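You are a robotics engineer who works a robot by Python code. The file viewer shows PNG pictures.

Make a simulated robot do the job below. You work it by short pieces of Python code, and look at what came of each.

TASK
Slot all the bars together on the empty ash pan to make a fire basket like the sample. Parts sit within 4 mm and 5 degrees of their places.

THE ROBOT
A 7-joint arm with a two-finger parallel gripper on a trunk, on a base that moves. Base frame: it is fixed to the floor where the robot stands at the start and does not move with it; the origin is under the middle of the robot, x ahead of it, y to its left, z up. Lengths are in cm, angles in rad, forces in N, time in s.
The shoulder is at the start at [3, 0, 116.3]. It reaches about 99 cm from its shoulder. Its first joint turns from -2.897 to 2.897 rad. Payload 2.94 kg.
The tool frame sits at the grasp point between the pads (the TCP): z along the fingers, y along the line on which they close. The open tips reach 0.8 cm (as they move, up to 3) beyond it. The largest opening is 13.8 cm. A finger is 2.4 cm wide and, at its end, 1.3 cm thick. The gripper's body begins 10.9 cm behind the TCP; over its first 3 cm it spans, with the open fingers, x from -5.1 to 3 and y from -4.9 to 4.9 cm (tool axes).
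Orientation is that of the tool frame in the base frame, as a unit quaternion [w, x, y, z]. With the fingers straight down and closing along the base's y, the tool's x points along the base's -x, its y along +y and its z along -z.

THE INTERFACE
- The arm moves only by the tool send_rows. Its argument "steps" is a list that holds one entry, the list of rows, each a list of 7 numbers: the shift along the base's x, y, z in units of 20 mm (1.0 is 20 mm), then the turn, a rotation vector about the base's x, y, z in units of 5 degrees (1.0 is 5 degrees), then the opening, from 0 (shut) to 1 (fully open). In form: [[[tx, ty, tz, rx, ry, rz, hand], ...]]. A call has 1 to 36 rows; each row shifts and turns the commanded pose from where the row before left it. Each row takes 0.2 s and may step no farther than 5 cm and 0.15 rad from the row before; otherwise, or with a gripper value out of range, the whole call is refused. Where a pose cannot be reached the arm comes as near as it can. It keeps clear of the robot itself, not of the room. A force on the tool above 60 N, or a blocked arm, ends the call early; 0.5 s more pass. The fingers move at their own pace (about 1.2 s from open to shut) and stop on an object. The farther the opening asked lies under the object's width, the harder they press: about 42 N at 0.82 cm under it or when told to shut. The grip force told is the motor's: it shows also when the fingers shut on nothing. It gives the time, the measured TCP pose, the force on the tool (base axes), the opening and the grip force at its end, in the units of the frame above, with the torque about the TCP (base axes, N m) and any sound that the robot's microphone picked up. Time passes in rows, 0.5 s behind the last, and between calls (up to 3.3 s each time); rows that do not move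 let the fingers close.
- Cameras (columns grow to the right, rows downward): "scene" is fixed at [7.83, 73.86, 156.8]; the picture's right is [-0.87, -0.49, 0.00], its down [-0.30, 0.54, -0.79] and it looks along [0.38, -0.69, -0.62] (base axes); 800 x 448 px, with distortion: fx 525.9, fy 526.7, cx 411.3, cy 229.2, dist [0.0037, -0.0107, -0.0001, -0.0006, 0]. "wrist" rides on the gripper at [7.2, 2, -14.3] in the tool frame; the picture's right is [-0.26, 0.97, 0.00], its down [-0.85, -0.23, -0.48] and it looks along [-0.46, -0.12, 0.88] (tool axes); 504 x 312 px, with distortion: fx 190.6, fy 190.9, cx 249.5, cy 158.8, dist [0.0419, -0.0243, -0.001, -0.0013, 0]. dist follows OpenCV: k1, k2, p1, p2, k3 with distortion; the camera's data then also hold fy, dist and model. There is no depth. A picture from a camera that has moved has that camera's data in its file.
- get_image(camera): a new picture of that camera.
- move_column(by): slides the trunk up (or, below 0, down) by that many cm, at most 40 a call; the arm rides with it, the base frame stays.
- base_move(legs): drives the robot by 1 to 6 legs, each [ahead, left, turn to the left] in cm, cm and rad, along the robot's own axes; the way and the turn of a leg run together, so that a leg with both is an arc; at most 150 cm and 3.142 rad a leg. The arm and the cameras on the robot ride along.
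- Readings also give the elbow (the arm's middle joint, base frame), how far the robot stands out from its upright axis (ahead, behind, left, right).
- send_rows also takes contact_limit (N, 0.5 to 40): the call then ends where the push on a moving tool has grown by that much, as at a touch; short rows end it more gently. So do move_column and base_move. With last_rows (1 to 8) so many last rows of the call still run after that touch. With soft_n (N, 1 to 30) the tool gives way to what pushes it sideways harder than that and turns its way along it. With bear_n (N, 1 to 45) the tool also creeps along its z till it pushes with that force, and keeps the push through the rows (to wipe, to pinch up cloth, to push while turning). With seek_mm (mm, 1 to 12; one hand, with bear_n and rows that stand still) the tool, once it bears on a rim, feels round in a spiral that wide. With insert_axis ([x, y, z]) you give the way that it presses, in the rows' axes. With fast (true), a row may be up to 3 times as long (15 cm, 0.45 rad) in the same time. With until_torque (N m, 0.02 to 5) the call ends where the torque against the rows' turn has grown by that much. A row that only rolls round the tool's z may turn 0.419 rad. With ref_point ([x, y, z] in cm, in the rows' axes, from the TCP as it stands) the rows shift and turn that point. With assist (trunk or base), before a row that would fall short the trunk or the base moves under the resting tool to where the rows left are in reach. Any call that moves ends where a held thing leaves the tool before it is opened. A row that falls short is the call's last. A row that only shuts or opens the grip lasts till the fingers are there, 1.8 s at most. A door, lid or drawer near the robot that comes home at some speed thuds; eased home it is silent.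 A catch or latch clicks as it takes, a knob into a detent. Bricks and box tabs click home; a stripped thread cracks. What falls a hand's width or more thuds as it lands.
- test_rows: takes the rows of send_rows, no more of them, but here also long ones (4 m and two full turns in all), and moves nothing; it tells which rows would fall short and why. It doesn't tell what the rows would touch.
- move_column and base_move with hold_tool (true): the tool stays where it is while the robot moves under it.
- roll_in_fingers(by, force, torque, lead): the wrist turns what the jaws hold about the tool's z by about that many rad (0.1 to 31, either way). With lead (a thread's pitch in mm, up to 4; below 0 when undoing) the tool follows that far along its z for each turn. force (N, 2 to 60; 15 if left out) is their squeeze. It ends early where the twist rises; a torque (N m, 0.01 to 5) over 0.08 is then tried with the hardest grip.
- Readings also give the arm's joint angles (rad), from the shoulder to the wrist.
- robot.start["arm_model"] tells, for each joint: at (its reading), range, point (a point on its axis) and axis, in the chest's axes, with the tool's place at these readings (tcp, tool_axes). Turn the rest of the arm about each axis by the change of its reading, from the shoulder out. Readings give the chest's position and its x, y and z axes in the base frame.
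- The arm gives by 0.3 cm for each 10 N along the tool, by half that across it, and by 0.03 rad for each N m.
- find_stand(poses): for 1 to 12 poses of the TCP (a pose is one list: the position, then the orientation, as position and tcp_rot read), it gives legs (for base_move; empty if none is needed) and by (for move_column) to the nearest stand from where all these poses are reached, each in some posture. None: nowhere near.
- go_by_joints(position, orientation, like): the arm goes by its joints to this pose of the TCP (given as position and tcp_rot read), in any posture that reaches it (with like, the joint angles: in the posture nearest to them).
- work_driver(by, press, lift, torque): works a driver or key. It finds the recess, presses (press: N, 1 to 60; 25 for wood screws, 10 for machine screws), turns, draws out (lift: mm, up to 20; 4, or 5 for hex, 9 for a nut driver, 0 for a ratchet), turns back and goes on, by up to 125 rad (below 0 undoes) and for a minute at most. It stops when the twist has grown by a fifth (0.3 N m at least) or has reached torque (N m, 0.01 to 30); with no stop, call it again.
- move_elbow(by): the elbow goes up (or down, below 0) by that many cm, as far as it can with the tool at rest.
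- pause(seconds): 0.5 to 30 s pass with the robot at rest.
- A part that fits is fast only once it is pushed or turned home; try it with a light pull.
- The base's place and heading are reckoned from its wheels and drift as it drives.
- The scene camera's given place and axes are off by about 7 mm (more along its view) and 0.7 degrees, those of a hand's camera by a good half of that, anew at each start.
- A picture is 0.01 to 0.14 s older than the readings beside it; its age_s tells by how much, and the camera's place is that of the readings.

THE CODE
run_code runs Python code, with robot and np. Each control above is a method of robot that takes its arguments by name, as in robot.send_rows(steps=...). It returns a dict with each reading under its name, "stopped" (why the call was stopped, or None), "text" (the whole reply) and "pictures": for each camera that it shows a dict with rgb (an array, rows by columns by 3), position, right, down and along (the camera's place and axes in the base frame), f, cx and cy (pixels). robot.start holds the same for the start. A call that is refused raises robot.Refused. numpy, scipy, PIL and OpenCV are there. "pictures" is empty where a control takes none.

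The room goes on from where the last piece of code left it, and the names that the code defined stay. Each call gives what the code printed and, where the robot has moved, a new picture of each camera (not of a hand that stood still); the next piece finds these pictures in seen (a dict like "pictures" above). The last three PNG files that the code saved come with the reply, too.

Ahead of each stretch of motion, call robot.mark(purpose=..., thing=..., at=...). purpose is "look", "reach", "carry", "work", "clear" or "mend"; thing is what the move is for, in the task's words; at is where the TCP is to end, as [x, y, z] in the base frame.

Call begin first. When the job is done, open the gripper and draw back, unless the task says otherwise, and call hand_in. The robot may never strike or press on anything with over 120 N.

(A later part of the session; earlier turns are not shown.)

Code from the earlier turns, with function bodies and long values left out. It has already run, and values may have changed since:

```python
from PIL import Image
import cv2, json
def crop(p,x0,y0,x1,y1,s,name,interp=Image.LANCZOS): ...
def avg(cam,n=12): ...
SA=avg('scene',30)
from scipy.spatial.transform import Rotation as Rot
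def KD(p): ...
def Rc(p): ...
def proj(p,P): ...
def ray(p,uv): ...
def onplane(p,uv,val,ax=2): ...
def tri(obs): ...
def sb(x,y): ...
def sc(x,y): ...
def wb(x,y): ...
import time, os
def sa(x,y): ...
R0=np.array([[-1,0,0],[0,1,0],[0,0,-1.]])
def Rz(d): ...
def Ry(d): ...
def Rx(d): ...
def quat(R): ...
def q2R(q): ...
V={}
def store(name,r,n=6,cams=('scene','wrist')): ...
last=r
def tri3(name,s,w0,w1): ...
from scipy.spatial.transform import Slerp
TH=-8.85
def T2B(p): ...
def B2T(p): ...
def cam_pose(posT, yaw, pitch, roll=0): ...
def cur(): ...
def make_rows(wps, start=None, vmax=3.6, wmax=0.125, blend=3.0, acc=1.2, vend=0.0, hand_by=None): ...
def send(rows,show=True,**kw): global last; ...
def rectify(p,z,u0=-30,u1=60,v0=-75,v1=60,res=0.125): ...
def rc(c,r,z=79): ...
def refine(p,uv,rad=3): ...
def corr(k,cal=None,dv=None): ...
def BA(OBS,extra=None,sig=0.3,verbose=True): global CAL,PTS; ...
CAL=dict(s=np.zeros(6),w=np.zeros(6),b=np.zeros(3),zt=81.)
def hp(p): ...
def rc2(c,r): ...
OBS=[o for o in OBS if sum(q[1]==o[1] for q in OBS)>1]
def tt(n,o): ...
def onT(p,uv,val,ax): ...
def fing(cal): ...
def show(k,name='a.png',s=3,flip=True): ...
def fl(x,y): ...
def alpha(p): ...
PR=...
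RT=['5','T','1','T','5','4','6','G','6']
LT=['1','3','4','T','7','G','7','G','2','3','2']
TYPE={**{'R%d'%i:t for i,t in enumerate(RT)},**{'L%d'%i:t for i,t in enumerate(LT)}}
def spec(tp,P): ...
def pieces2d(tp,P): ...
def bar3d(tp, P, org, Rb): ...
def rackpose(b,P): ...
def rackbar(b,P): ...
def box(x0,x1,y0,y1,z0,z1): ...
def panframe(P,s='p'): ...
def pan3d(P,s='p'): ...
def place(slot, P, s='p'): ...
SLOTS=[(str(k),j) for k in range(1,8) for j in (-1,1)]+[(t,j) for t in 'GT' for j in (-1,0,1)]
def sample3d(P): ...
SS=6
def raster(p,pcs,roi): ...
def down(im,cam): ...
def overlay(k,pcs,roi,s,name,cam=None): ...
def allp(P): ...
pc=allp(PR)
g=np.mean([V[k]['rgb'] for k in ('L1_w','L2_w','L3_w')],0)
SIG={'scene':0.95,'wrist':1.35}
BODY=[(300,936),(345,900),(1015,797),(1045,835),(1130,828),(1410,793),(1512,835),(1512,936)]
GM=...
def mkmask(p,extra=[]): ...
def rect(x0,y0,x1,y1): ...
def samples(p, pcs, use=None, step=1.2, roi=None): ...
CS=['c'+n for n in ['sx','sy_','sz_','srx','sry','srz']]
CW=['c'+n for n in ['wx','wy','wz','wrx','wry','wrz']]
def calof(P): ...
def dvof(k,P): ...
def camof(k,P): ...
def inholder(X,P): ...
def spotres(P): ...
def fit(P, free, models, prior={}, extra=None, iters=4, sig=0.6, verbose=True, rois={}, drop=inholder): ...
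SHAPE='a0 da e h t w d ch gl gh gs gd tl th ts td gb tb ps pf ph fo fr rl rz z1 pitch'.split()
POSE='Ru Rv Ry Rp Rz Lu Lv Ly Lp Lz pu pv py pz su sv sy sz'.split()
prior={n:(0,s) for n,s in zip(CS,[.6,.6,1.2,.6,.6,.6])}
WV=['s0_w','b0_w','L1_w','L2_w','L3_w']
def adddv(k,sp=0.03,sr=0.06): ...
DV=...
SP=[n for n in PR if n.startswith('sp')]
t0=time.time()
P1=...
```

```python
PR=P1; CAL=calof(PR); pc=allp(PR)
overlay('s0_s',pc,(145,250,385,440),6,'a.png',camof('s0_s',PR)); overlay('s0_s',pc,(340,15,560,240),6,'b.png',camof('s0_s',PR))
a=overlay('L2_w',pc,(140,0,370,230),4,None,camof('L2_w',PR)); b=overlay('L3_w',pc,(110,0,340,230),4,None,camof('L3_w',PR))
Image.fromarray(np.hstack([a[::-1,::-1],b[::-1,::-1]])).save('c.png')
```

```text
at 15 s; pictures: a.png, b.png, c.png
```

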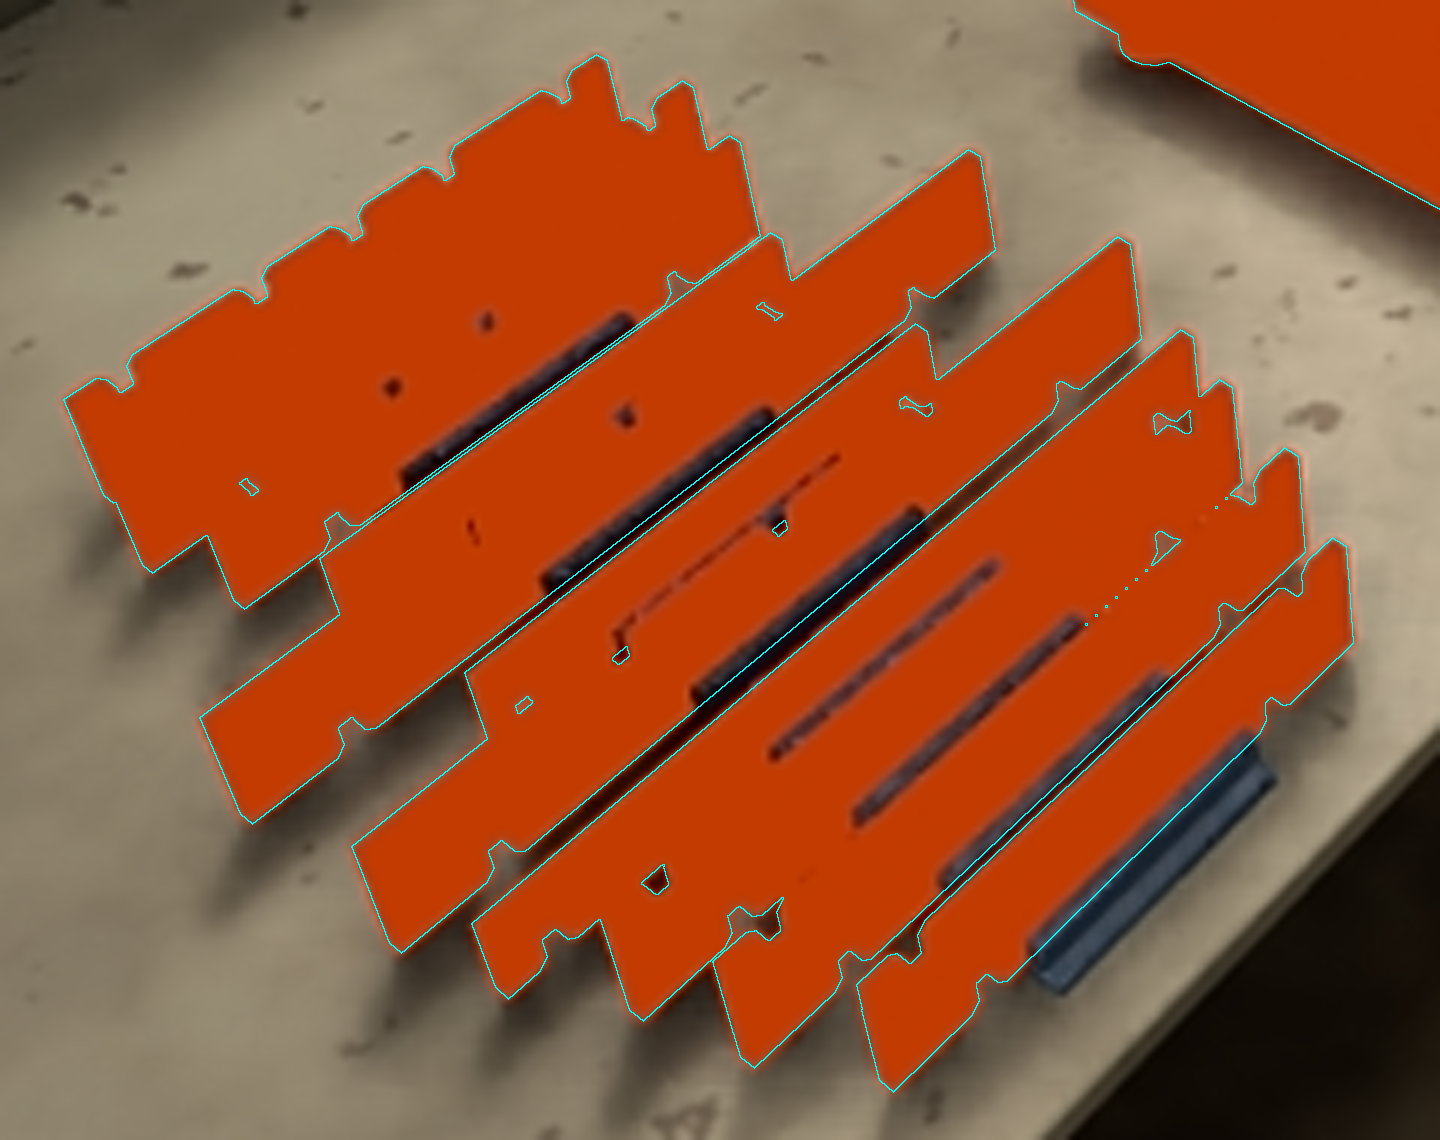

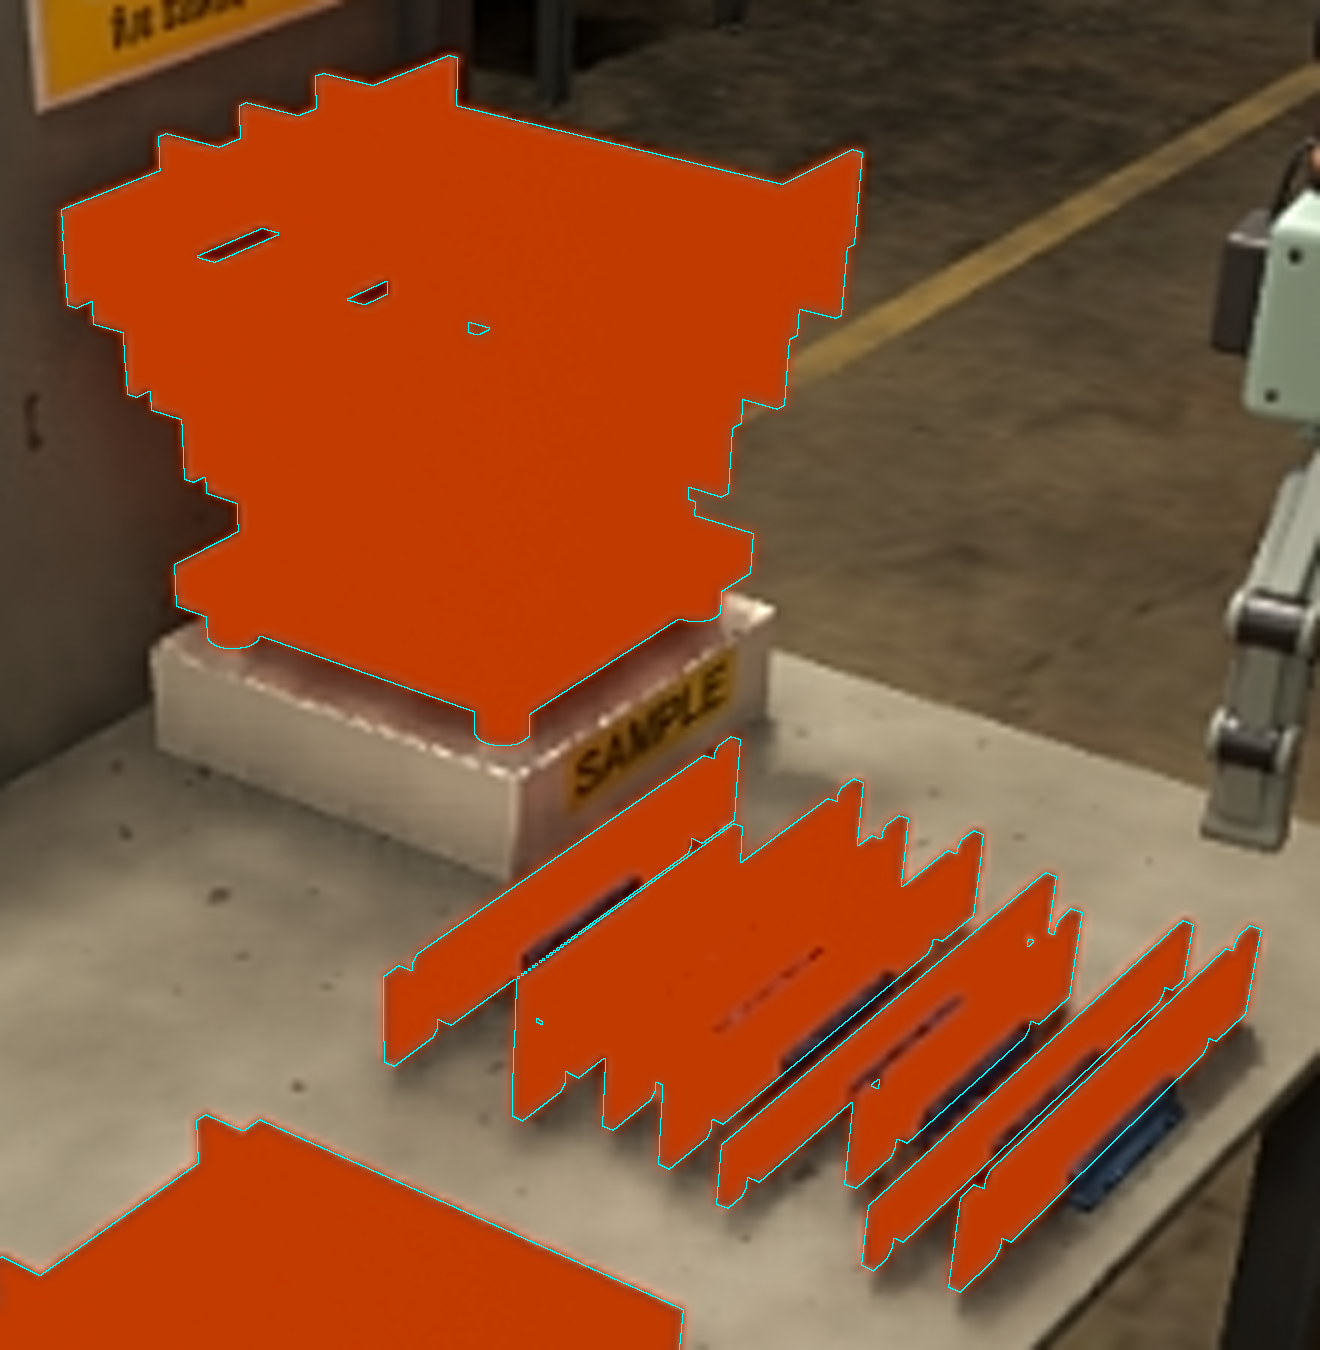

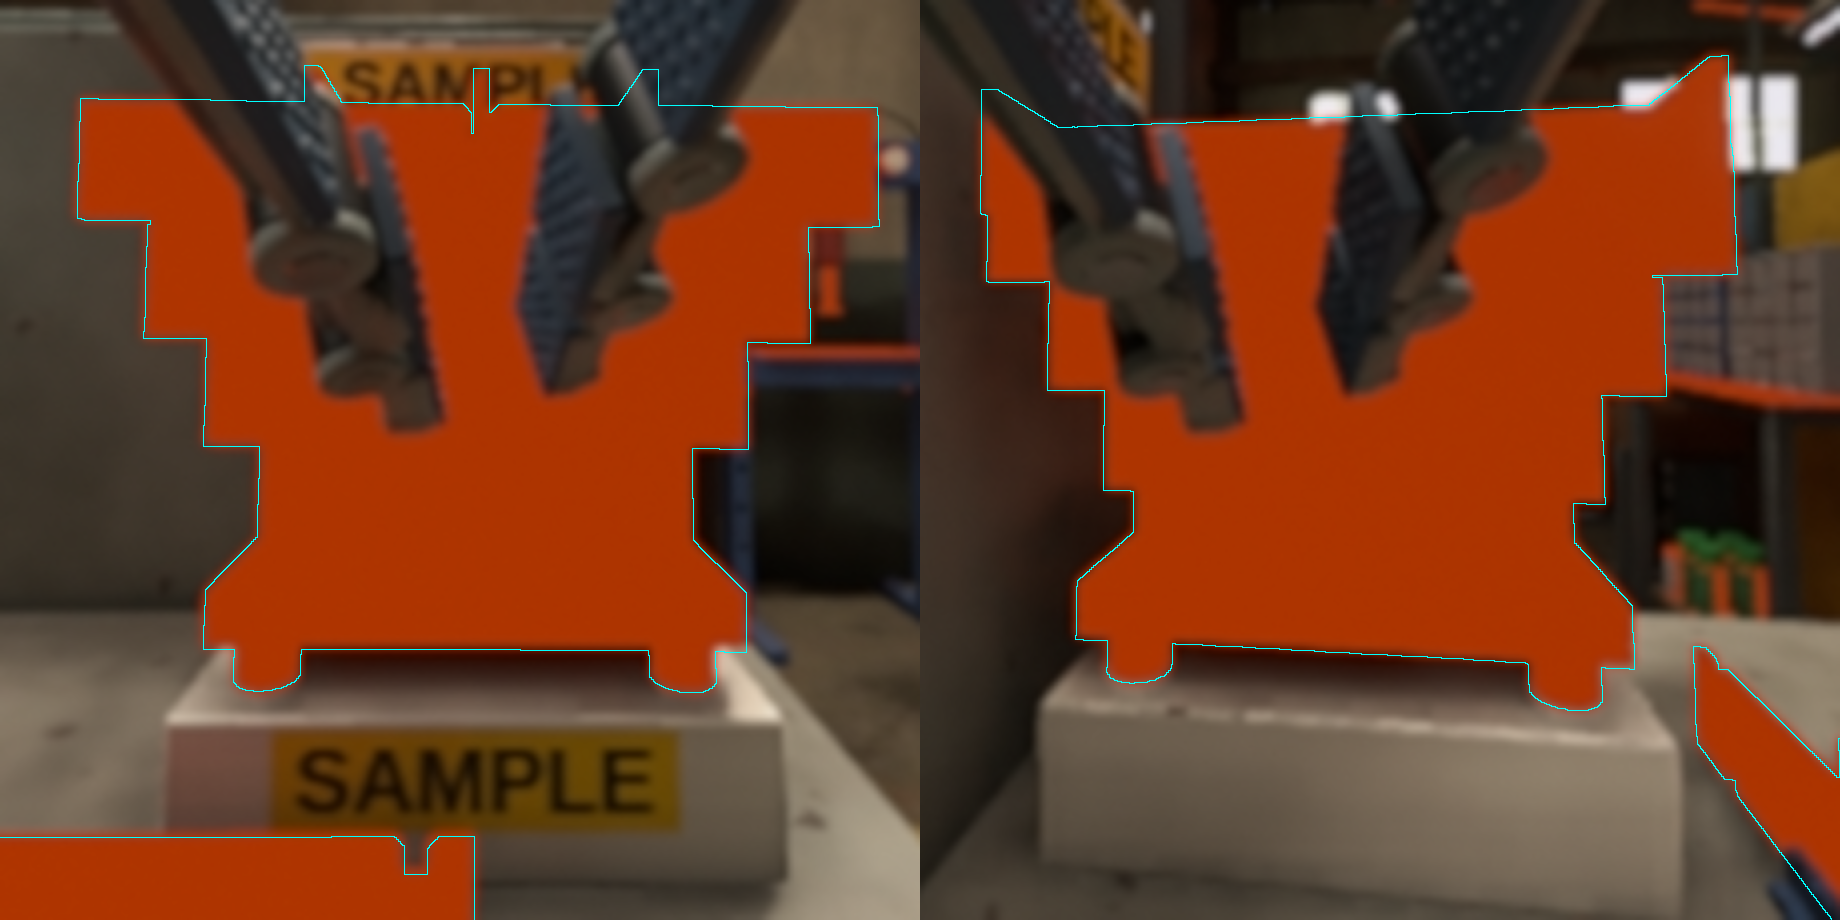

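```python
PR.update(h=4.4,d=1.1,gd=1.1,td=1.1,pitch=2.2,gh=3.0,th=3.0,da=0.9,t=0.6,ts=6.0)
def drop2(X,P):
    q=B2T(X); return inholder(X,P)&~((q[:,0]>17)&(q[:,2]>83))
FREE=[n for n in SHAPE if n not in 'h d gd td pitch gh th da t'.split()]+['chz']
PR=fit(PR,FREE+POSE+CS+CW+['cbx','cby','cbr','bias_scene','bias_wrist','zt']+DV+SP,[(allp,['s0_s']+WV)],prior,spotres,iters=5,drop=drop2); CAL=calof(PR)
def intool(k,uv,val,ax):
    p=corr(k); o=V[k]['R'].T@(p['position']-V[k]['tcp']); d=ray(p,uv)@V[k]['R']; return o+d*((val-o[ax])/d[:,ax])[:,None]
print('tips',intool('L1_w',[wb(777,370),wb(822,364),wb(697,393),wb(668,401)],1.2,0),intool('L1_w',[wb(722,460),wb(695,622),wb(835,592)],-1.2,0))
print('knuckles',intool('L1_w',[wb(842,408),wb(873,408),wb(606,466),wb(875,492),wb(921,497),wb(552,572)],1.4,0))
cS=corr('s0_s')
def s8(x,y): return (195+x/8-.5,280+y/8-.5)
print('holder',onT(cS,[s8(1015,1088),s8(1303,800)],79.9,2))
for u in (-17.6,-18.0): print(onT(cS,[s8(972,1020),s8(1265,735),s8(985,1060)],u,0))
crop(V['L1_w'],200,110,300,215,10,'a.png',Image.BICUBIC); crop(SA,305,365,370,425,16,'b.png',Image.BICUBIC)
```

```text
[('s0_s', 3042, 0.071, 0.001), ('s0_w', 1236, 0.133, 0.001), ('b0_w', 2545, 0.115, 0.0), ('L1_w', 2418, 0.108, 0.001), ('L2_w', 752, 0.136, 0.041), ('L3_w', 1023, 0.167, 0.076)] last step 0.016
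a0=5.830(0.010) e=1.745(0.010) w=0.702(0.033) ch=0.258(0.040) gl=8.809(0.019) gs=3.614(0.061) tl=13.849(0.016) ts=6.254(0.047) gb=7.613(0.132) tb=12.112(0.034) ps=10.416(0.010) pf=1.839(0.019) ph=4.084(0.023) fo=8.433(0.013) fr=1.344(0.016) rl=9.521(0.020) rz=7.022(0.049) z1=4.864(0.023) chz=1.243(0.306) Ru=-16.643(0.032) Rv=-36.950(0.035) Ry=0.541(0.043) Rp=3.502(0.003) Rz=80.407(0.033) Lu=-17.290(0.063) Lv=33.149(0.066) Ly=0.515(0.049) Lp=3.494(0.004) Lz=80.451(0.044) pu=-1.014(0.040) pv=-1.765(0.039) py=0.597(0.064) pz=79.955(0.042) su=27.973(0.028) sv=-50.479(0.030) sy=0.504(0.067) sz=86.019(0.037) csx=0.682(0.120) csy_=-0.625(0.073) csz_=-0.743(0.108) csrx=0.399(0.027) csry=0.309(0.044) csrz=-0.048(0.034) cwx=0.175(0.029) cwy=0.365(0.025) cwz=1.333(0.027) cwrx=0.145(0.029) cwry=-0.361(0.037) cwrz=-0.179(0.037) cbx=0.200(0.040) cby=0.079(0.053) cbr=0.171(0.040) bias_scene=0.086(0.020) bias_wrist=0.142(0.012) zt=79.862(0.039) dv_b0_w_0=0.008(0.025) dv_b0_w_1=0.035(0.025) dv_b0_w_2=0.031(0.020) dv_b0_w_3=-0.004(0.031) dv_b0_w_4=0.059(0.034) dv_b0_w_5=-0.013(0.034) dv_L1_w_0=0.053(0.022) dv_L1_w_1=0.022(0.022) dv_L1_w_2=0.011(0.021) dv_L1_w_3=-0.053(0.033) dv_L1_w_4=0.020(0.034) dv_L1_w_5=0.071(0.035) dv_L2_w_0=-0.021(0.026) dv_L2_w_1=-0.009(0.024) dv_L2_w_2=-0.050(0.025) dv_L2_w_3=-0.056(0.040) dv_L2_w_4=0.095(0.044) dv_L2_w_5=0.073(0.043) dv_L3_w_0=-0.040(0.026) dv_L3_w_1=-0.047(0.026) dv_L3_w_2=-0.028(0.024) dv_L3_w_3=-0.034(0.042) dv_L3_w_4=-0.114(0.040) dv_L3_w_5=-0.050(0.043)
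tips [[ 1.2    1.274  3.005]
 [ 1.2    2.556  2.494]
 [ 1.2   -1.155  2.801]
 [ 1.2   -2.047  2.752]] [[-1.2   -1.112  3.031]
 [-1.2   -1.315 -4.289]
 [-1.2    1.593 -4.258]]
knuckles [[ 1.4    2.623 -1.424]
 [ 1.4    3.23  -1.833]
 [ 1.4   -2.913 -1.406]
 [ 1.4    2.648 -5.154]
 [ 1.4    3.272 -5.593]
 [ 1.4   -2.927 -5.363]]
holder [[-18.838  37.535  79.9  ]
 [-18.741  28.588  79.9  ]]
[[-17.6    37.4    81.009]
 [-17.6    28.468  81.143]
 [-17.6    37.259  79.408]]
[[-18.     37.686  81.714]
 [-18.     28.835  81.847]
 [-18.     37.545  80.129]]
at 15 s; pictures: a.png, b.png
```

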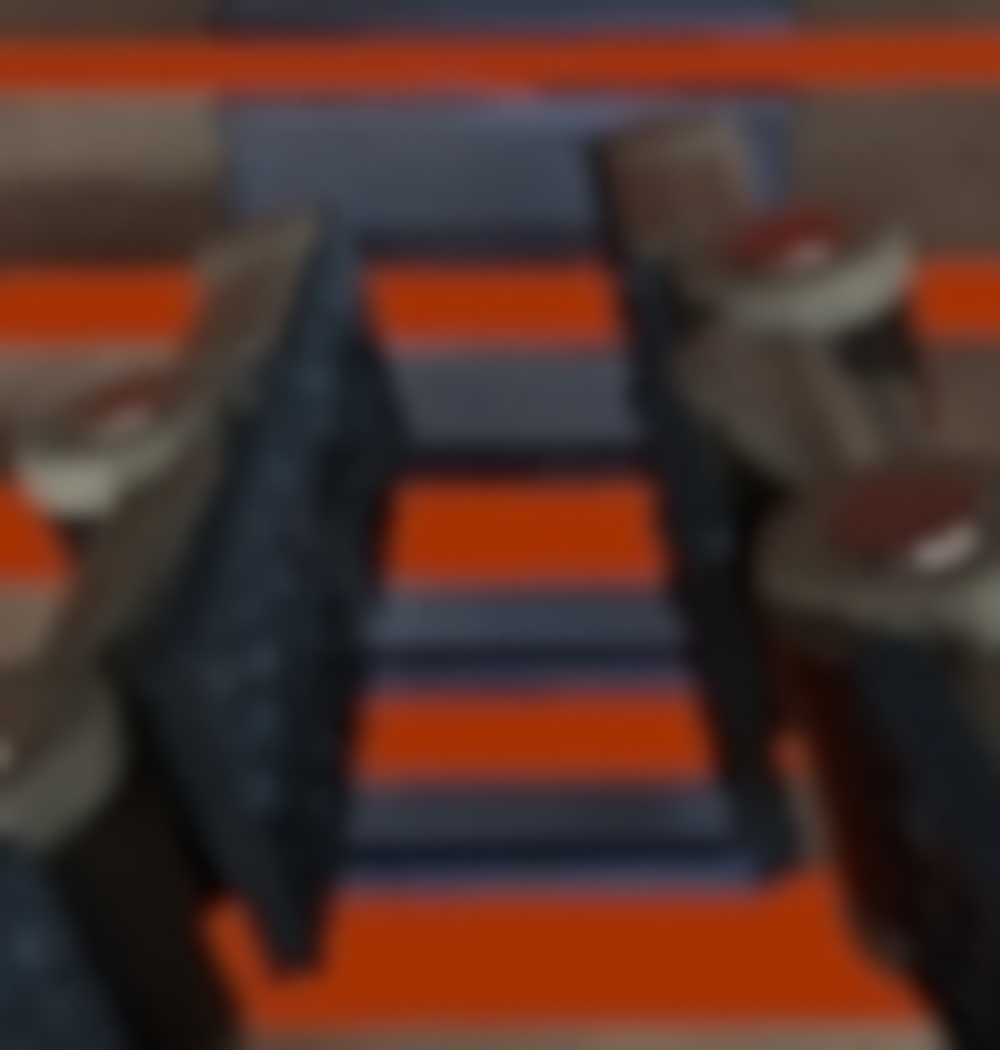

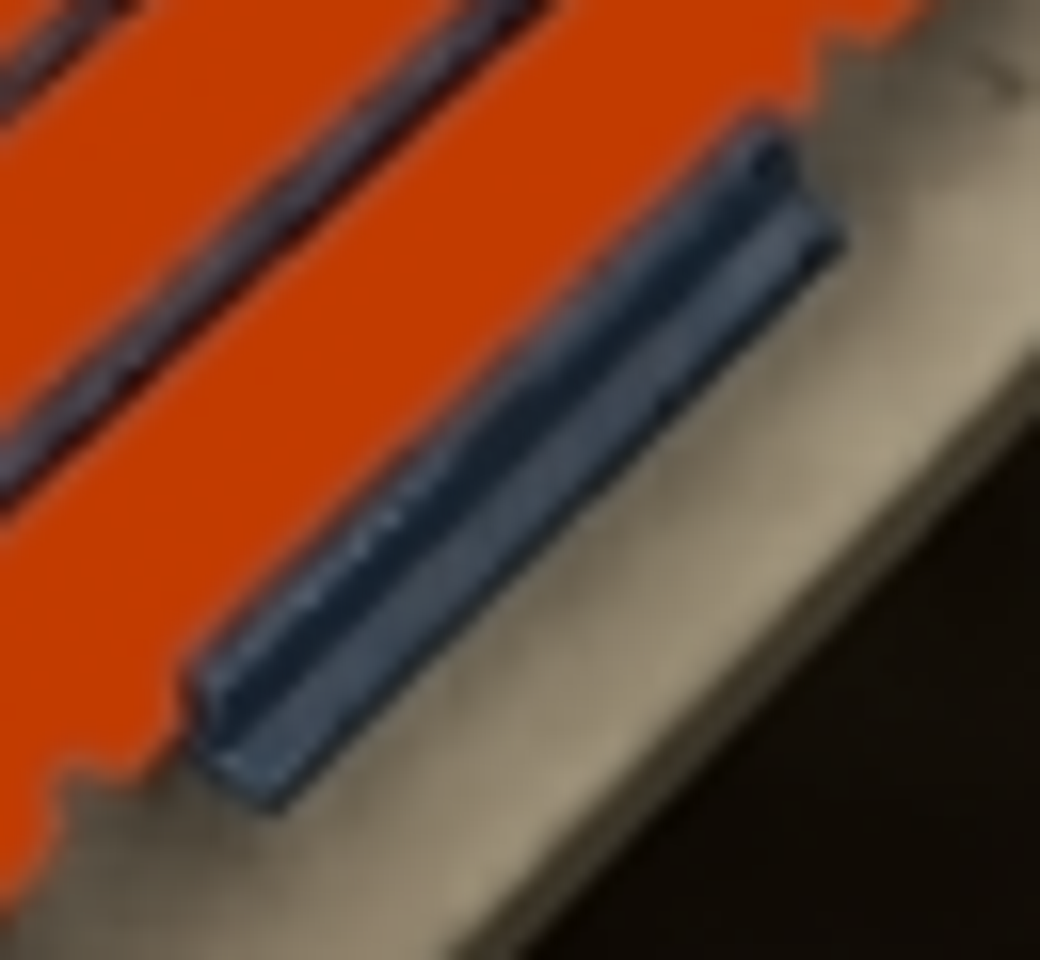

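```python
IND=[b+s for b in TYPE for s in 'uvyl']
for b in TYPE:
    prior[b+'u']=(0,.1); prior[b+'v']=(0,.3); prior[b+'y']=(0,.5); prior[b+'l']=(0,1.5)
def racks(P): return [x for b in TYPE for x in rackbar(b,P)]
_static=pan3d(PR)+sample3d(PR)
def m_r(P): r=racks(P); return r+_static,[True]*len(r)+[False]*len(_static)
P2=fit(PR,IND,[(m_r,['s0_s']+WV)],prior,None,iters=3,drop=drop2,verbose=False)
for b in TYPE: print(b,TYPE[b],[round(P2[b+s],2) for s in 'uvyl'])
```

```text
R0 5 [np.float64(-0.01), np.float64(0.01), np.float64(0.04), np.float64(0.16)]
R1 T [np.float64(-0.02), np.float64(-0.0), np.float64(0.03), np.float64(0.61)]
R2 1 [np.float64(-0.01), np.float64(0.02), np.float64(0.1), np.float64(0.24)]
R3 T [np.float64(0.01), np.float64(0.02), np.float64(-0.05), np.float64(-0.12)]
R4 5 [np.float64(-0.01), np.float64(0.0), np.float64(-0.02), np.float64(-0.05)]
R5 4 [np.float64(-0.01), np.float64(0.04), np.float64(0.01), np.float64(0.46)]
R6 6 [np.float64(-0.01), np.float64(0.02), np.float64(0.02), np.float64(0.05)]
R7 G [np.float64(-0.0), np.float64(-0.03), np.float64(-0.07), np.float64(0.35)]
R8 6 [np.float64(-0.01), np.float64(-0.02), np.float64(-0.01), np.float64(0.36)]
L0 1 [np.float64(-0.01), np.float64(-0.0), np.float64(0.06), np.float64(0.16)]
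L1 3 [np.float64(-0.01), np.float64(-0.01), np.float64(-0.02), np.float64(0.41)]
L2 4 [np.float64(-0.01), np.float64(0.02), np.float64(-0.0), np.float64(0.13)]
L3 T [np.float64(-0.0), np.float64(0.01), np.float64(-0.01), np.float64(0.22)]
L4 7 [np.float64(-0.01), np.float64(-0.0), np.float64(0.01), np.float64(0.25)]
L5 G [np.float64(0.01), np.float64(-0.03), np.float64(-0.07), np.float64(0.93)]
L6 7 [np.float64(0.01), np.float64(-0.0), np.float64(-0.05), np.float64(-0.12)]
L7 G [np.float64(-0.01), np.float64(-0.0), np.float64(0.04), np.float64(0.17)]
L8 2 [np.float64(0.02), np.float64(0.0), np.float64(0.09), np.float64(0.04)]
L9 3 [np.float64(0.01), np.float64(0.0), np.float64(-0.06), np.float64(0.03)]
L10 2 [np.float64(-0.01), np.float64(-0.0), np.float64(0.0), np.float64(-0.12)]
at 15 s; pictures: none, as the robot has not moved
```

```python
HO=1.9/13.8; TIP=3.0
def depth(tp): return 1.5 if tp in 'GT' else 2.4
def height(tp): return 3.0 if tp in 'GT' else 4.4
def grasp_pose(b,side=-1,P=None):
    P=P or PR; o,Rb=rackpose(b,P); tp=TYPE[b]
    return o+[0,0,height(tp)-depth(tp)+TIP],Rz(TH+P[b[0]+'y']+side*90)@R0
def up(p,d): return np.asarray(p,float)+[0,0,d]
def mid(Ra,Rb,f): return Slerp([0,1],Rot.from_matrix(np.array([Ra,Rb])))(f).as_matrix()
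g,Rg=grasp_pose('R2'); p0,Rc0,_=cur()
wps=[(T2B([8,-24,101]),mid(Rc0,Rg,0.55),HO),(up(g,10),Rg,HO),(up(g,3.6),Rg,HO)]
rows=make_rows(wps,blend=6); t=robot.test_rows(steps=[rows])['text']; print(len(rows),t,g)
print(B2T(p0+np.cumsum(np.array(rows)[:,:3],0)*2))
def err(p,R):
    q,Q,_=cur(); return 'err pos(T) %s rot(T,deg) %s'%(((q-p)@Rz(TH)).round(3),(np.degrees(Rot.from_matrix(Q@R.T).as_rotvec())@Rz(TH)).round(2))
if 'every row' in t:
    robot.mark(purpose='reach',thing='first bottom bar',at=list(map(float,g)))
    send(rows); store('h1',last); print(err(up(g,3.6),Rg))
    for k in ('h1_w','h1_s'): mkmask(V[k])
    overlay('h1_w',allp(PR),(0,0,504,312),3,'a.png',camof('h1_w',PR))
```

```text
17 every row is in reach [ 41.801 -38.261  85.407]
[[ 27.012 -25.157 100.67 ]
 [ 24.704 -25.016 100.71 ]
 [ 21.241 -24.806 100.77 ]
 [ 17.778 -24.595 100.83 ]
 [ 14.315 -24.384 100.89 ]
 [ 10.871 -24.227 100.928]
 [  7.655 -24.74  100.684]
 [  4.81  -26.34   99.984]
 [  2.092 -28.315  99.127]
 [ -0.622 -30.297  98.266]
 [ -3.336 -32.28   97.406]
 [ -6.048 -34.26   96.542]
 [ -8.424 -35.996  95.357]
 [ -9.484 -36.77   93.195]
 [ -9.635 -36.88   91.026]
 [ -9.64  -36.883  89.585]
 [ -9.64  -36.883  89.007]]
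{'stopped': None, 'time_s': 19.0, 'position': [41.78, -38.14, 89.12], 'tcp_rot': [-0.002, 0.756, 0.655, -0.001], 'contact_force': [-0.3, -0.6, -1.2], 'torque': [-0.01, 0.02, 0.05], 'opening': 1.86, 'finger_force': 0.1, 'joint angles': [1.963, 1.161, 1.229, 1.857, 1.899, -1.157, -1.674]} []
err pos(T) [-0.039  0.117  0.113] rot(T,deg) [0.06 0.25 0.12]
at 19 s; pictures: scene, wrist, a.png
```

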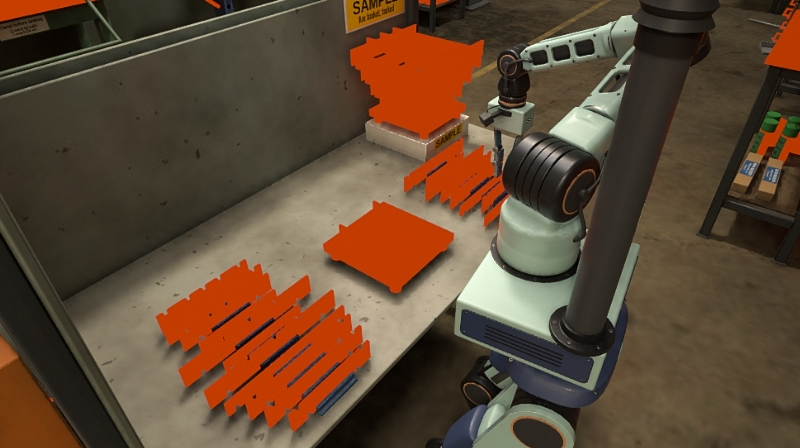

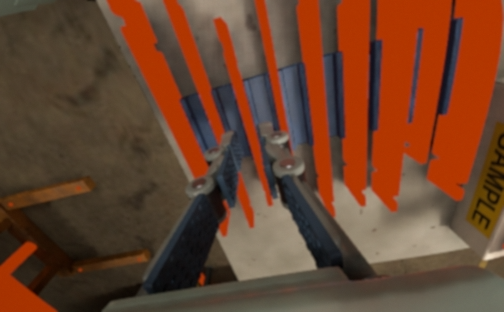

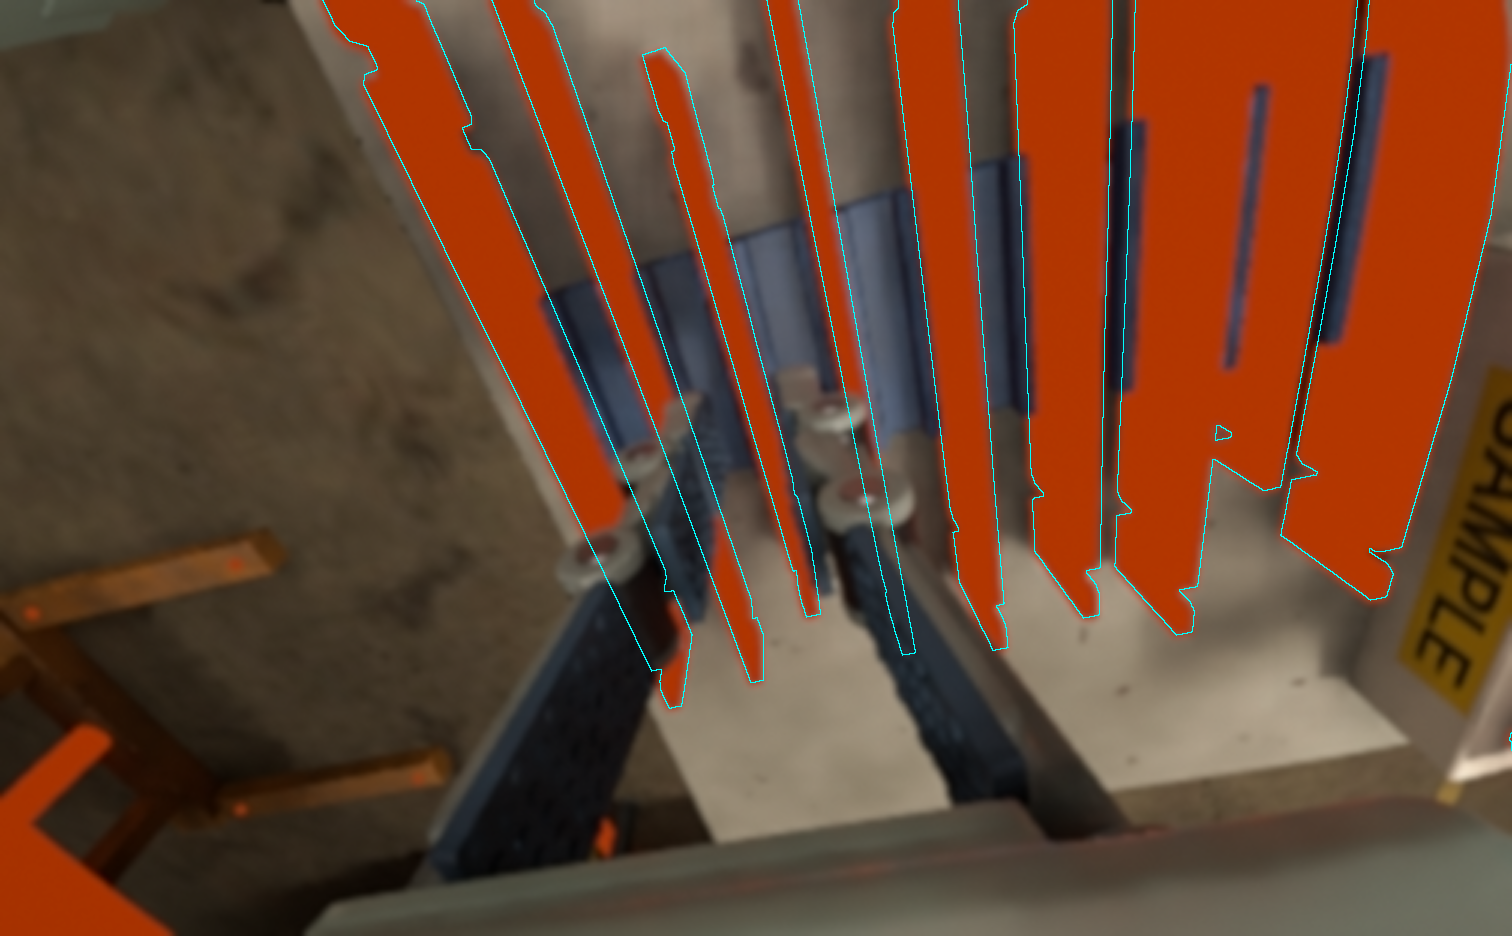

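```python
print(last['elbow'],last['chest position'],last['trunk travel left (down, up)'])
WV.append('h1_w'); DV+=adddv('h1_w'); mkmask(V['h1_w'],[rect(0,200,80,312)])
PR=fit(PR,FREE+POSE+CS+CW+['cbx','cby','cbr','bias_scene','bias_wrist','zt']+DV+SP,[(allp,['s0_s']+WV)],prior,spotres,iters=4,drop=drop2); CAL=calof(PR)
```

```text
[11.22, -27.03, 129.81] [18.27, 5.05, 116.3] [-38.3, 7.0]
[('s0_s', 3056, 0.069, 0.0), ('s0_w', 1236, 0.134, 0.0), ('b0_w', 2539, 0.115, 0.001), ('L1_w', 2418, 0.103, 0.002), ('L2_w', 752, 0.155, 0.04), ('L3_w', 1012, 0.166, 0.07), ('h1_w', 1629, 0.15, 0.0)] last step 0.023
a0=5.813(0.009) e=1.755(0.009) w=0.721(0.021) ch=0.260(0.027) gl=8.796(0.014) gs=3.611(0.062) tl=13.846(0.015) ts=6.243(0.046) gb=7.595(0.054) tb=12.089(0.029) ps=10.412(0.009) pf=1.844(0.019) ph=4.086(0.023) fo=8.428(0.013) fr=1.341(0.016) rl=9.514(0.020) rz=7.011(0.048) z1=4.857(0.022) chz=1.084(0.188) Ru=-16.687(0.023) Rv=-36.935(0.024) Ry=0.560(0.039) Rp=3.502(0.002) Rz=80.402(0.029) Lu=-17.346(0.052) Lv=33.138(0.055) Ly=0.530(0.046) Lp=3.492(0.004) Lz=80.432(0.042) pu=-1.069(0.032) pv=-1.753(0.030) py=0.608(0.061) pz=79.945(0.039) su=27.941(0.027) sv=-50.459(0.027) sy=0.491(0.064) sz=86.005(0.035) csx=0.734(0.107) csy_=-0.562(0.070) csz_=-0.700(0.095) csrx=0.411(0.027) csry=0.300(0.042) csrz=-0.057(0.032) cwx=0.206(0.020) cwy=0.341(0.021) cwz=1.328(0.024) cwrx=0.161(0.026) cwry=-0.401(0.033) cwrz=-0.190(0.035) cbx=0.191(0.036) cby=0.083(0.048) cbr=0.186(0.036) bias_scene=0.089(0.019) bias_wrist=0.148(0.011) zt=79.850(0.036) dv_b0_w_0=-0.001(0.024) dv_b0_w_1=0.036(0.024) dv_b0_w_2=0.031(0.020) dv_b0_w_3=0.007(0.029) dv_b0_w_4=0.065(0.033) dv_b0_w_5=0.007(0.030) dv_L1_w_0=0.047(0.022) dv_L1_w_1=0.022(0.021) dv_L1_w_2=0.006(0.017) dv_L1_w_3=-0.030(0.031) dv_L1_w_4=0.022(0.032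) dv_L1_w_5=0.090(0.030) dv_L2_w_0=-0.026(0.026) dv_L2_w_1=-0.005(0.024) dv_L2_w_2=-0.046(0.024) dv_L2_w_3=-0.050(0.039) dv_L2_w_4=0.084(0.043) dv_L2_w_5=0.090(0.042) dv_L3_w_0=-0.061(0.025) dv_L3_w_1=-0.054(0.025) dv_L3_w_2=-0.024(0.024) dv_L3_w_3=-0.050(0.041) dv_L3_w_4=-0.103(0.038) dv_L3_w_5=-0.075(0.040) dv_h1_w_0=0.041(0.024) dv_h1_w_1=0.002(0.025) dv_h1_w_2=-0.010(0.019) dv_h1_w_3=0.077(0.035) dv_h1_w_4=0.026(0.037) dv_h1_w_5=-0.036(0.032)
at 19 s; pictures: none, as the robot has not moved
```

```python
g,Rg=grasp_pose('R2')
rows=make_rows([(g,Rg,HO)])+[[0,0,0,0,0,0,HO],[0,0,0,0,0,0,0]]
send(rows); print(err(g,Rg)); print(last['text']); store('g1',last)
crop(V['g1_w'],0,0,504,312,3,'a.png',Image.BICUBIC)
```

```text
{'stopped': None, 'time_s': 20.8, 'position': [41.86, -38.28, 85.38], 'tcp_rot': [-0.003, 0.757, 0.654, -0.002], 'contact_force': [0.5, 0.7, -0.4], 'torque': [-0.02, 0.0, 0.0], 'opening': 0.59, 'finger_force': 42.1, 'joint angles': [1.934, 1.21, 1.161, 1.848, 1.84, -1.103, -1.651]} []
err pos(T) [ 0.104 -0.027 -0.022] rot(T,deg) [ 0.05  0.41 -0.06]
time_s: 20.8
position: [41.86, -38.28, 85.38]
tcp_rot: [-0.003, 0.757, 0.654, -0.002]
contact_force: [0.5, 0.7, -0.4]
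mean force: [0.22, 0.06, -0.22]
torque: [-0.02, 0.0, 0.0]
opening: 0.59
finger_force: 42.1
joint angles: [1.934, 1.21, 1.161, 1.848, 1.84, -1.103, -1.651]
elbow: [12.19, -27.98, 127.56]
joints allow a turn about the tool's z of: [5.236, -1.396]
trunk travel left (down, up): [-38.3, 7.0]
robot x, y, heading: [17.65, 4.96, 0.001]
stands out: [28.9, 28.3, 28.3, 48.6]
chest position: [18.27, 5.04, 116.29]
chest axes: [[1.0, 0.0003, 0.0], [-0.0003, 1.0, 0.0], [0.0, 0.0, 1.0]]
at 21 s; pictures: scene, wrist, a.png
```

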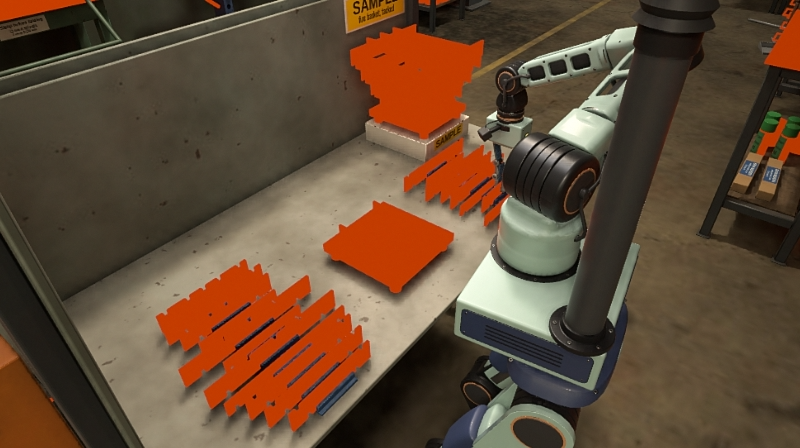

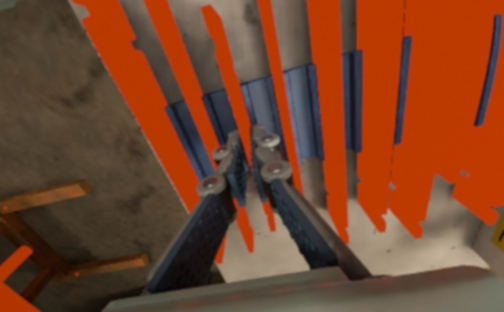

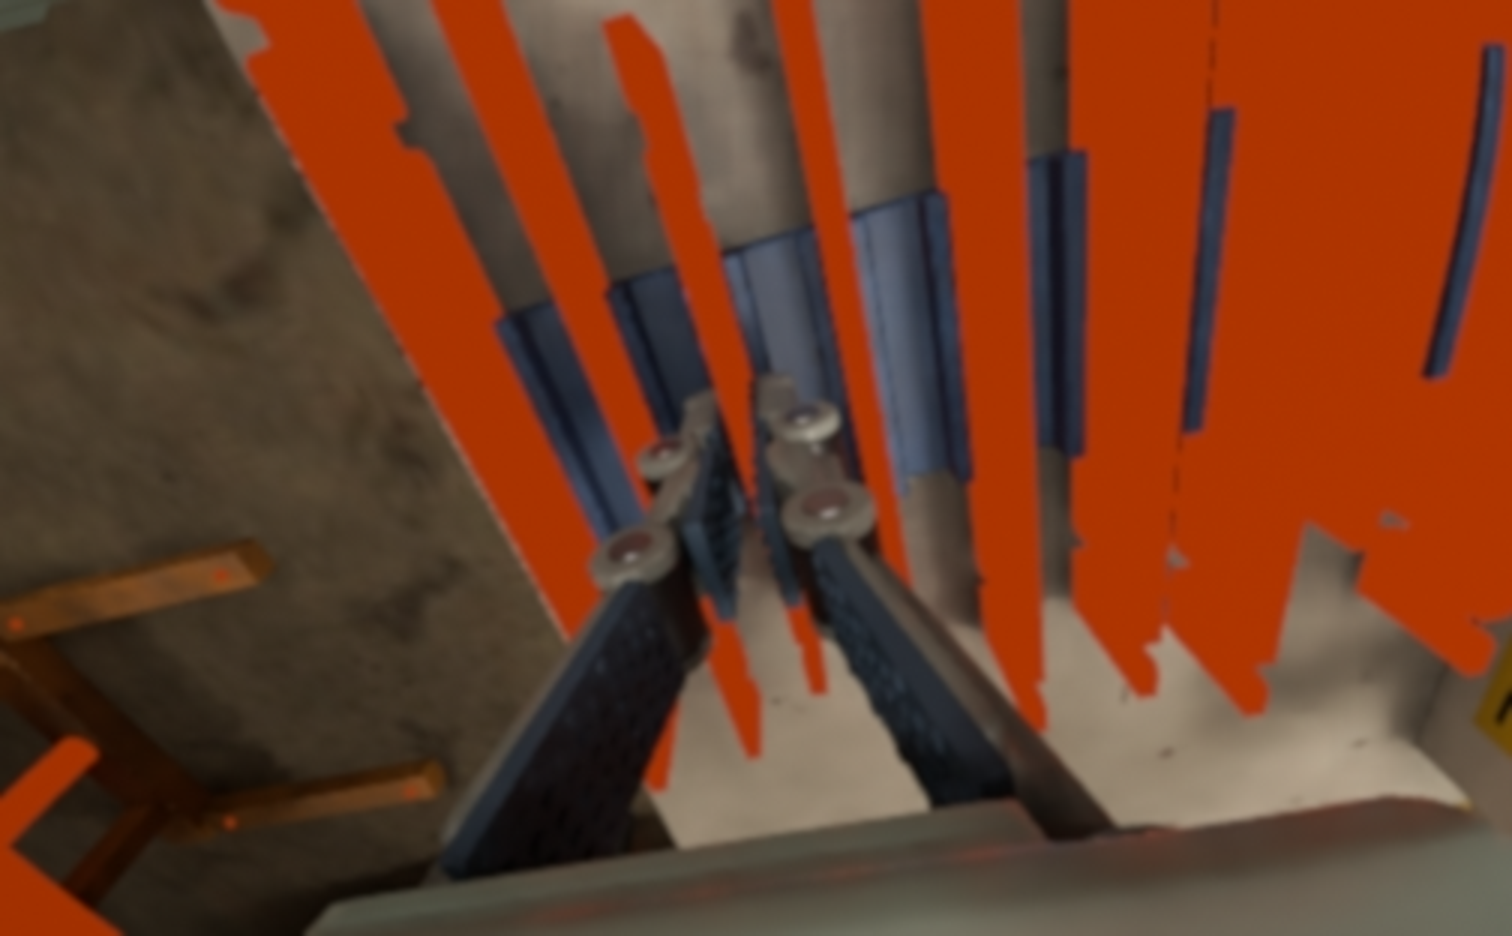

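```python
ks=[k for k in V if k.endswith('_w')]
CAMt=np.mean([V[k]['R'].T@(V[k]['position']-V[k]['tcp']) for k in ks],0)
CAMR=Rot.from_matrix(np.array([V[k]['R'].T@Rc(V[k]).T for k in ks])).mean().as_matrix()
print(CAMt,[np.degrees((Rot.from_matrix(V[k]['R'].T@Rc(V[k]).T)*Rot.from_matrix(CAMR).inv()).magnitude()).round(2) for k in ks])
print([ (V[k]['R'].T@(V[k]['position']-V[k]['tcp'])-CAMt).round(2) for k in ks])
def toolpose(p):
    R=Rot.from_matrix(Rc(p).T@CAMR.T).as_matrix(); return np.array(p['tcp'],float),R
GM[0.6]=[[(712,392),(682,398),(678,435),(638,455),(650,490),(650,525),(592,555),(600,600),(440,840),(445,880),(610,850),(700,665),(712,625),(735,620),(745,510)],[(755,375),(792,372),(795,400),(840,410),(838,475),(875,500),(878,560),(1115,830),(930,810),(815,625),(785,605),(755,520)],BODY]
GM[1.9]=[[(x+6,y) for x,y in GM[2.2][0]],[(x-6,y) for x,y in GM[2.2][1]],BODY]
FLIP=np.diag([1,-1,-1.])
def inhand(P): return np.array([P['hx'],P['hy'],P['hz']]),Rz(P['hw'])@Ry(P['hp'])@Rx(P['hl'])@FLIP
def heldpose(P,k):
    o,Rh=inhand(P); kw=k[:-1]+'w'; p,R=toolpose(V[kw]); dv=dvof(kw,P)
    Q=Rot.from_rotvec(np.radians(dv[3:])).as_matrix(); c=V[kw]['position']
    return c+dv[:3]+Q@(p+R@o-c),Q@R@Rh
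INRACK=set(TYPE); PLACED={}
for sl in SLOTS:
    for s in 'xyzwpl': PR['B%s%d%s'%(sl[0],sl[1],s)]=0.
def placedpose(sl,P):
    o,Rb=place(sl,P); n='B%s%d'%sl
    return o+Rb@np.array([P[n+'x'],P[n+'y'],P[n+'z']]),Rb@Rz(P[n+'w'])@Ry(P[n+'p'])@Rx(P[n+'l'])
def world(P,inrack=None,placed=None):
    out=[x for b in sorted(INRACK if inrack is None else inrack) for x in rackbar(b,P)]+pan3d(P)+sample3d(P)
    for sl in (PLACED if placed is None else placed): out+=bar3d(sl[0],P,*placedpose(sl,P))
    return out
HN=['hx','hy','hz','hp','hw','hl']
def init_hand(b,k):
    p,R=toolpose(V[k]); o,Rb=rackpose(b,PR); q=R.T@(o-p); ax=R.T@Rb[:,0]; ax=ax*np.sign(ax[0])
    PR.update(hx=q[0],hy=0.,hz=q[2],hp=-np.degrees(np.arcsin(ax[2])),hw=0.,hl=0.); print('from rack:',q,'pitch',PR['hp'].round(2),'yaw',np.degrees(np.arcsin(ax[1])).round(2))
    for n,s in zip(HN,(.1,.1,.1,.3,.3,.5)): prior[n]=(PR[n],s)
mkmask(V['g1_w'],[rect(0,200,80,312)]); init_hand('R2','g1_w'); INRACK.discard('R2'); HELD='1'
dv=adddv('g1_w',0.05,0.1); _st=world(PR)
fn=lambda P:bar3d(HELD,P,*heldpose(P,'g1_w'))+_st
PR=fit(PR,HN+dv,[(fn,['g1_w'])],prior,iters=4)
overlay('g1_w',fn(PR),(130,0,380,260),4,'a.png',camof('g1_w',PR));
```

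```text
[  7.323   1.962 -14.269] [np.float64(0.1), np.float64(0.09), np.float64(0.15), np.float64(0.1), np.float64(0.19), np.float64(0.12), np.float64(0.17)]
[array([-0.04,  0.01, -0.08]), array([ 0.03, -0.  , -0.07]), array([-0.03,  0.05,  0.06]), array([0.04, 0.02, 0.12]), array([ 0.13,  0.09, -0.11]), array([-0.1 , -0.02,  0.06]), array([-0.03, -0.15,  0.01])]
from rack: [ 0.038 -0.067  4.978] pitch 0.12 yaw -0.03
[('g1_w', 1672, 0.118, 0.0)] last step 0.042
hx=-0.040(0.015) hy=-0.147(0.011) hz=4.904(0.049) hp=0.009(0.247) hw=-0.008(0.063) hl=0.067(0.148) dv_g1_w_0=0.046(0.011) dv_g1_w_1=0.035(0.011) dv_g1_w_2=-0.098(0.005) dv_g1_w_3=0.145(0.030) dv_g1_w_4=-0.065(0.038) dv_g1_w_5=0.048(0.011)
at 21 s; pictures: a.png
```

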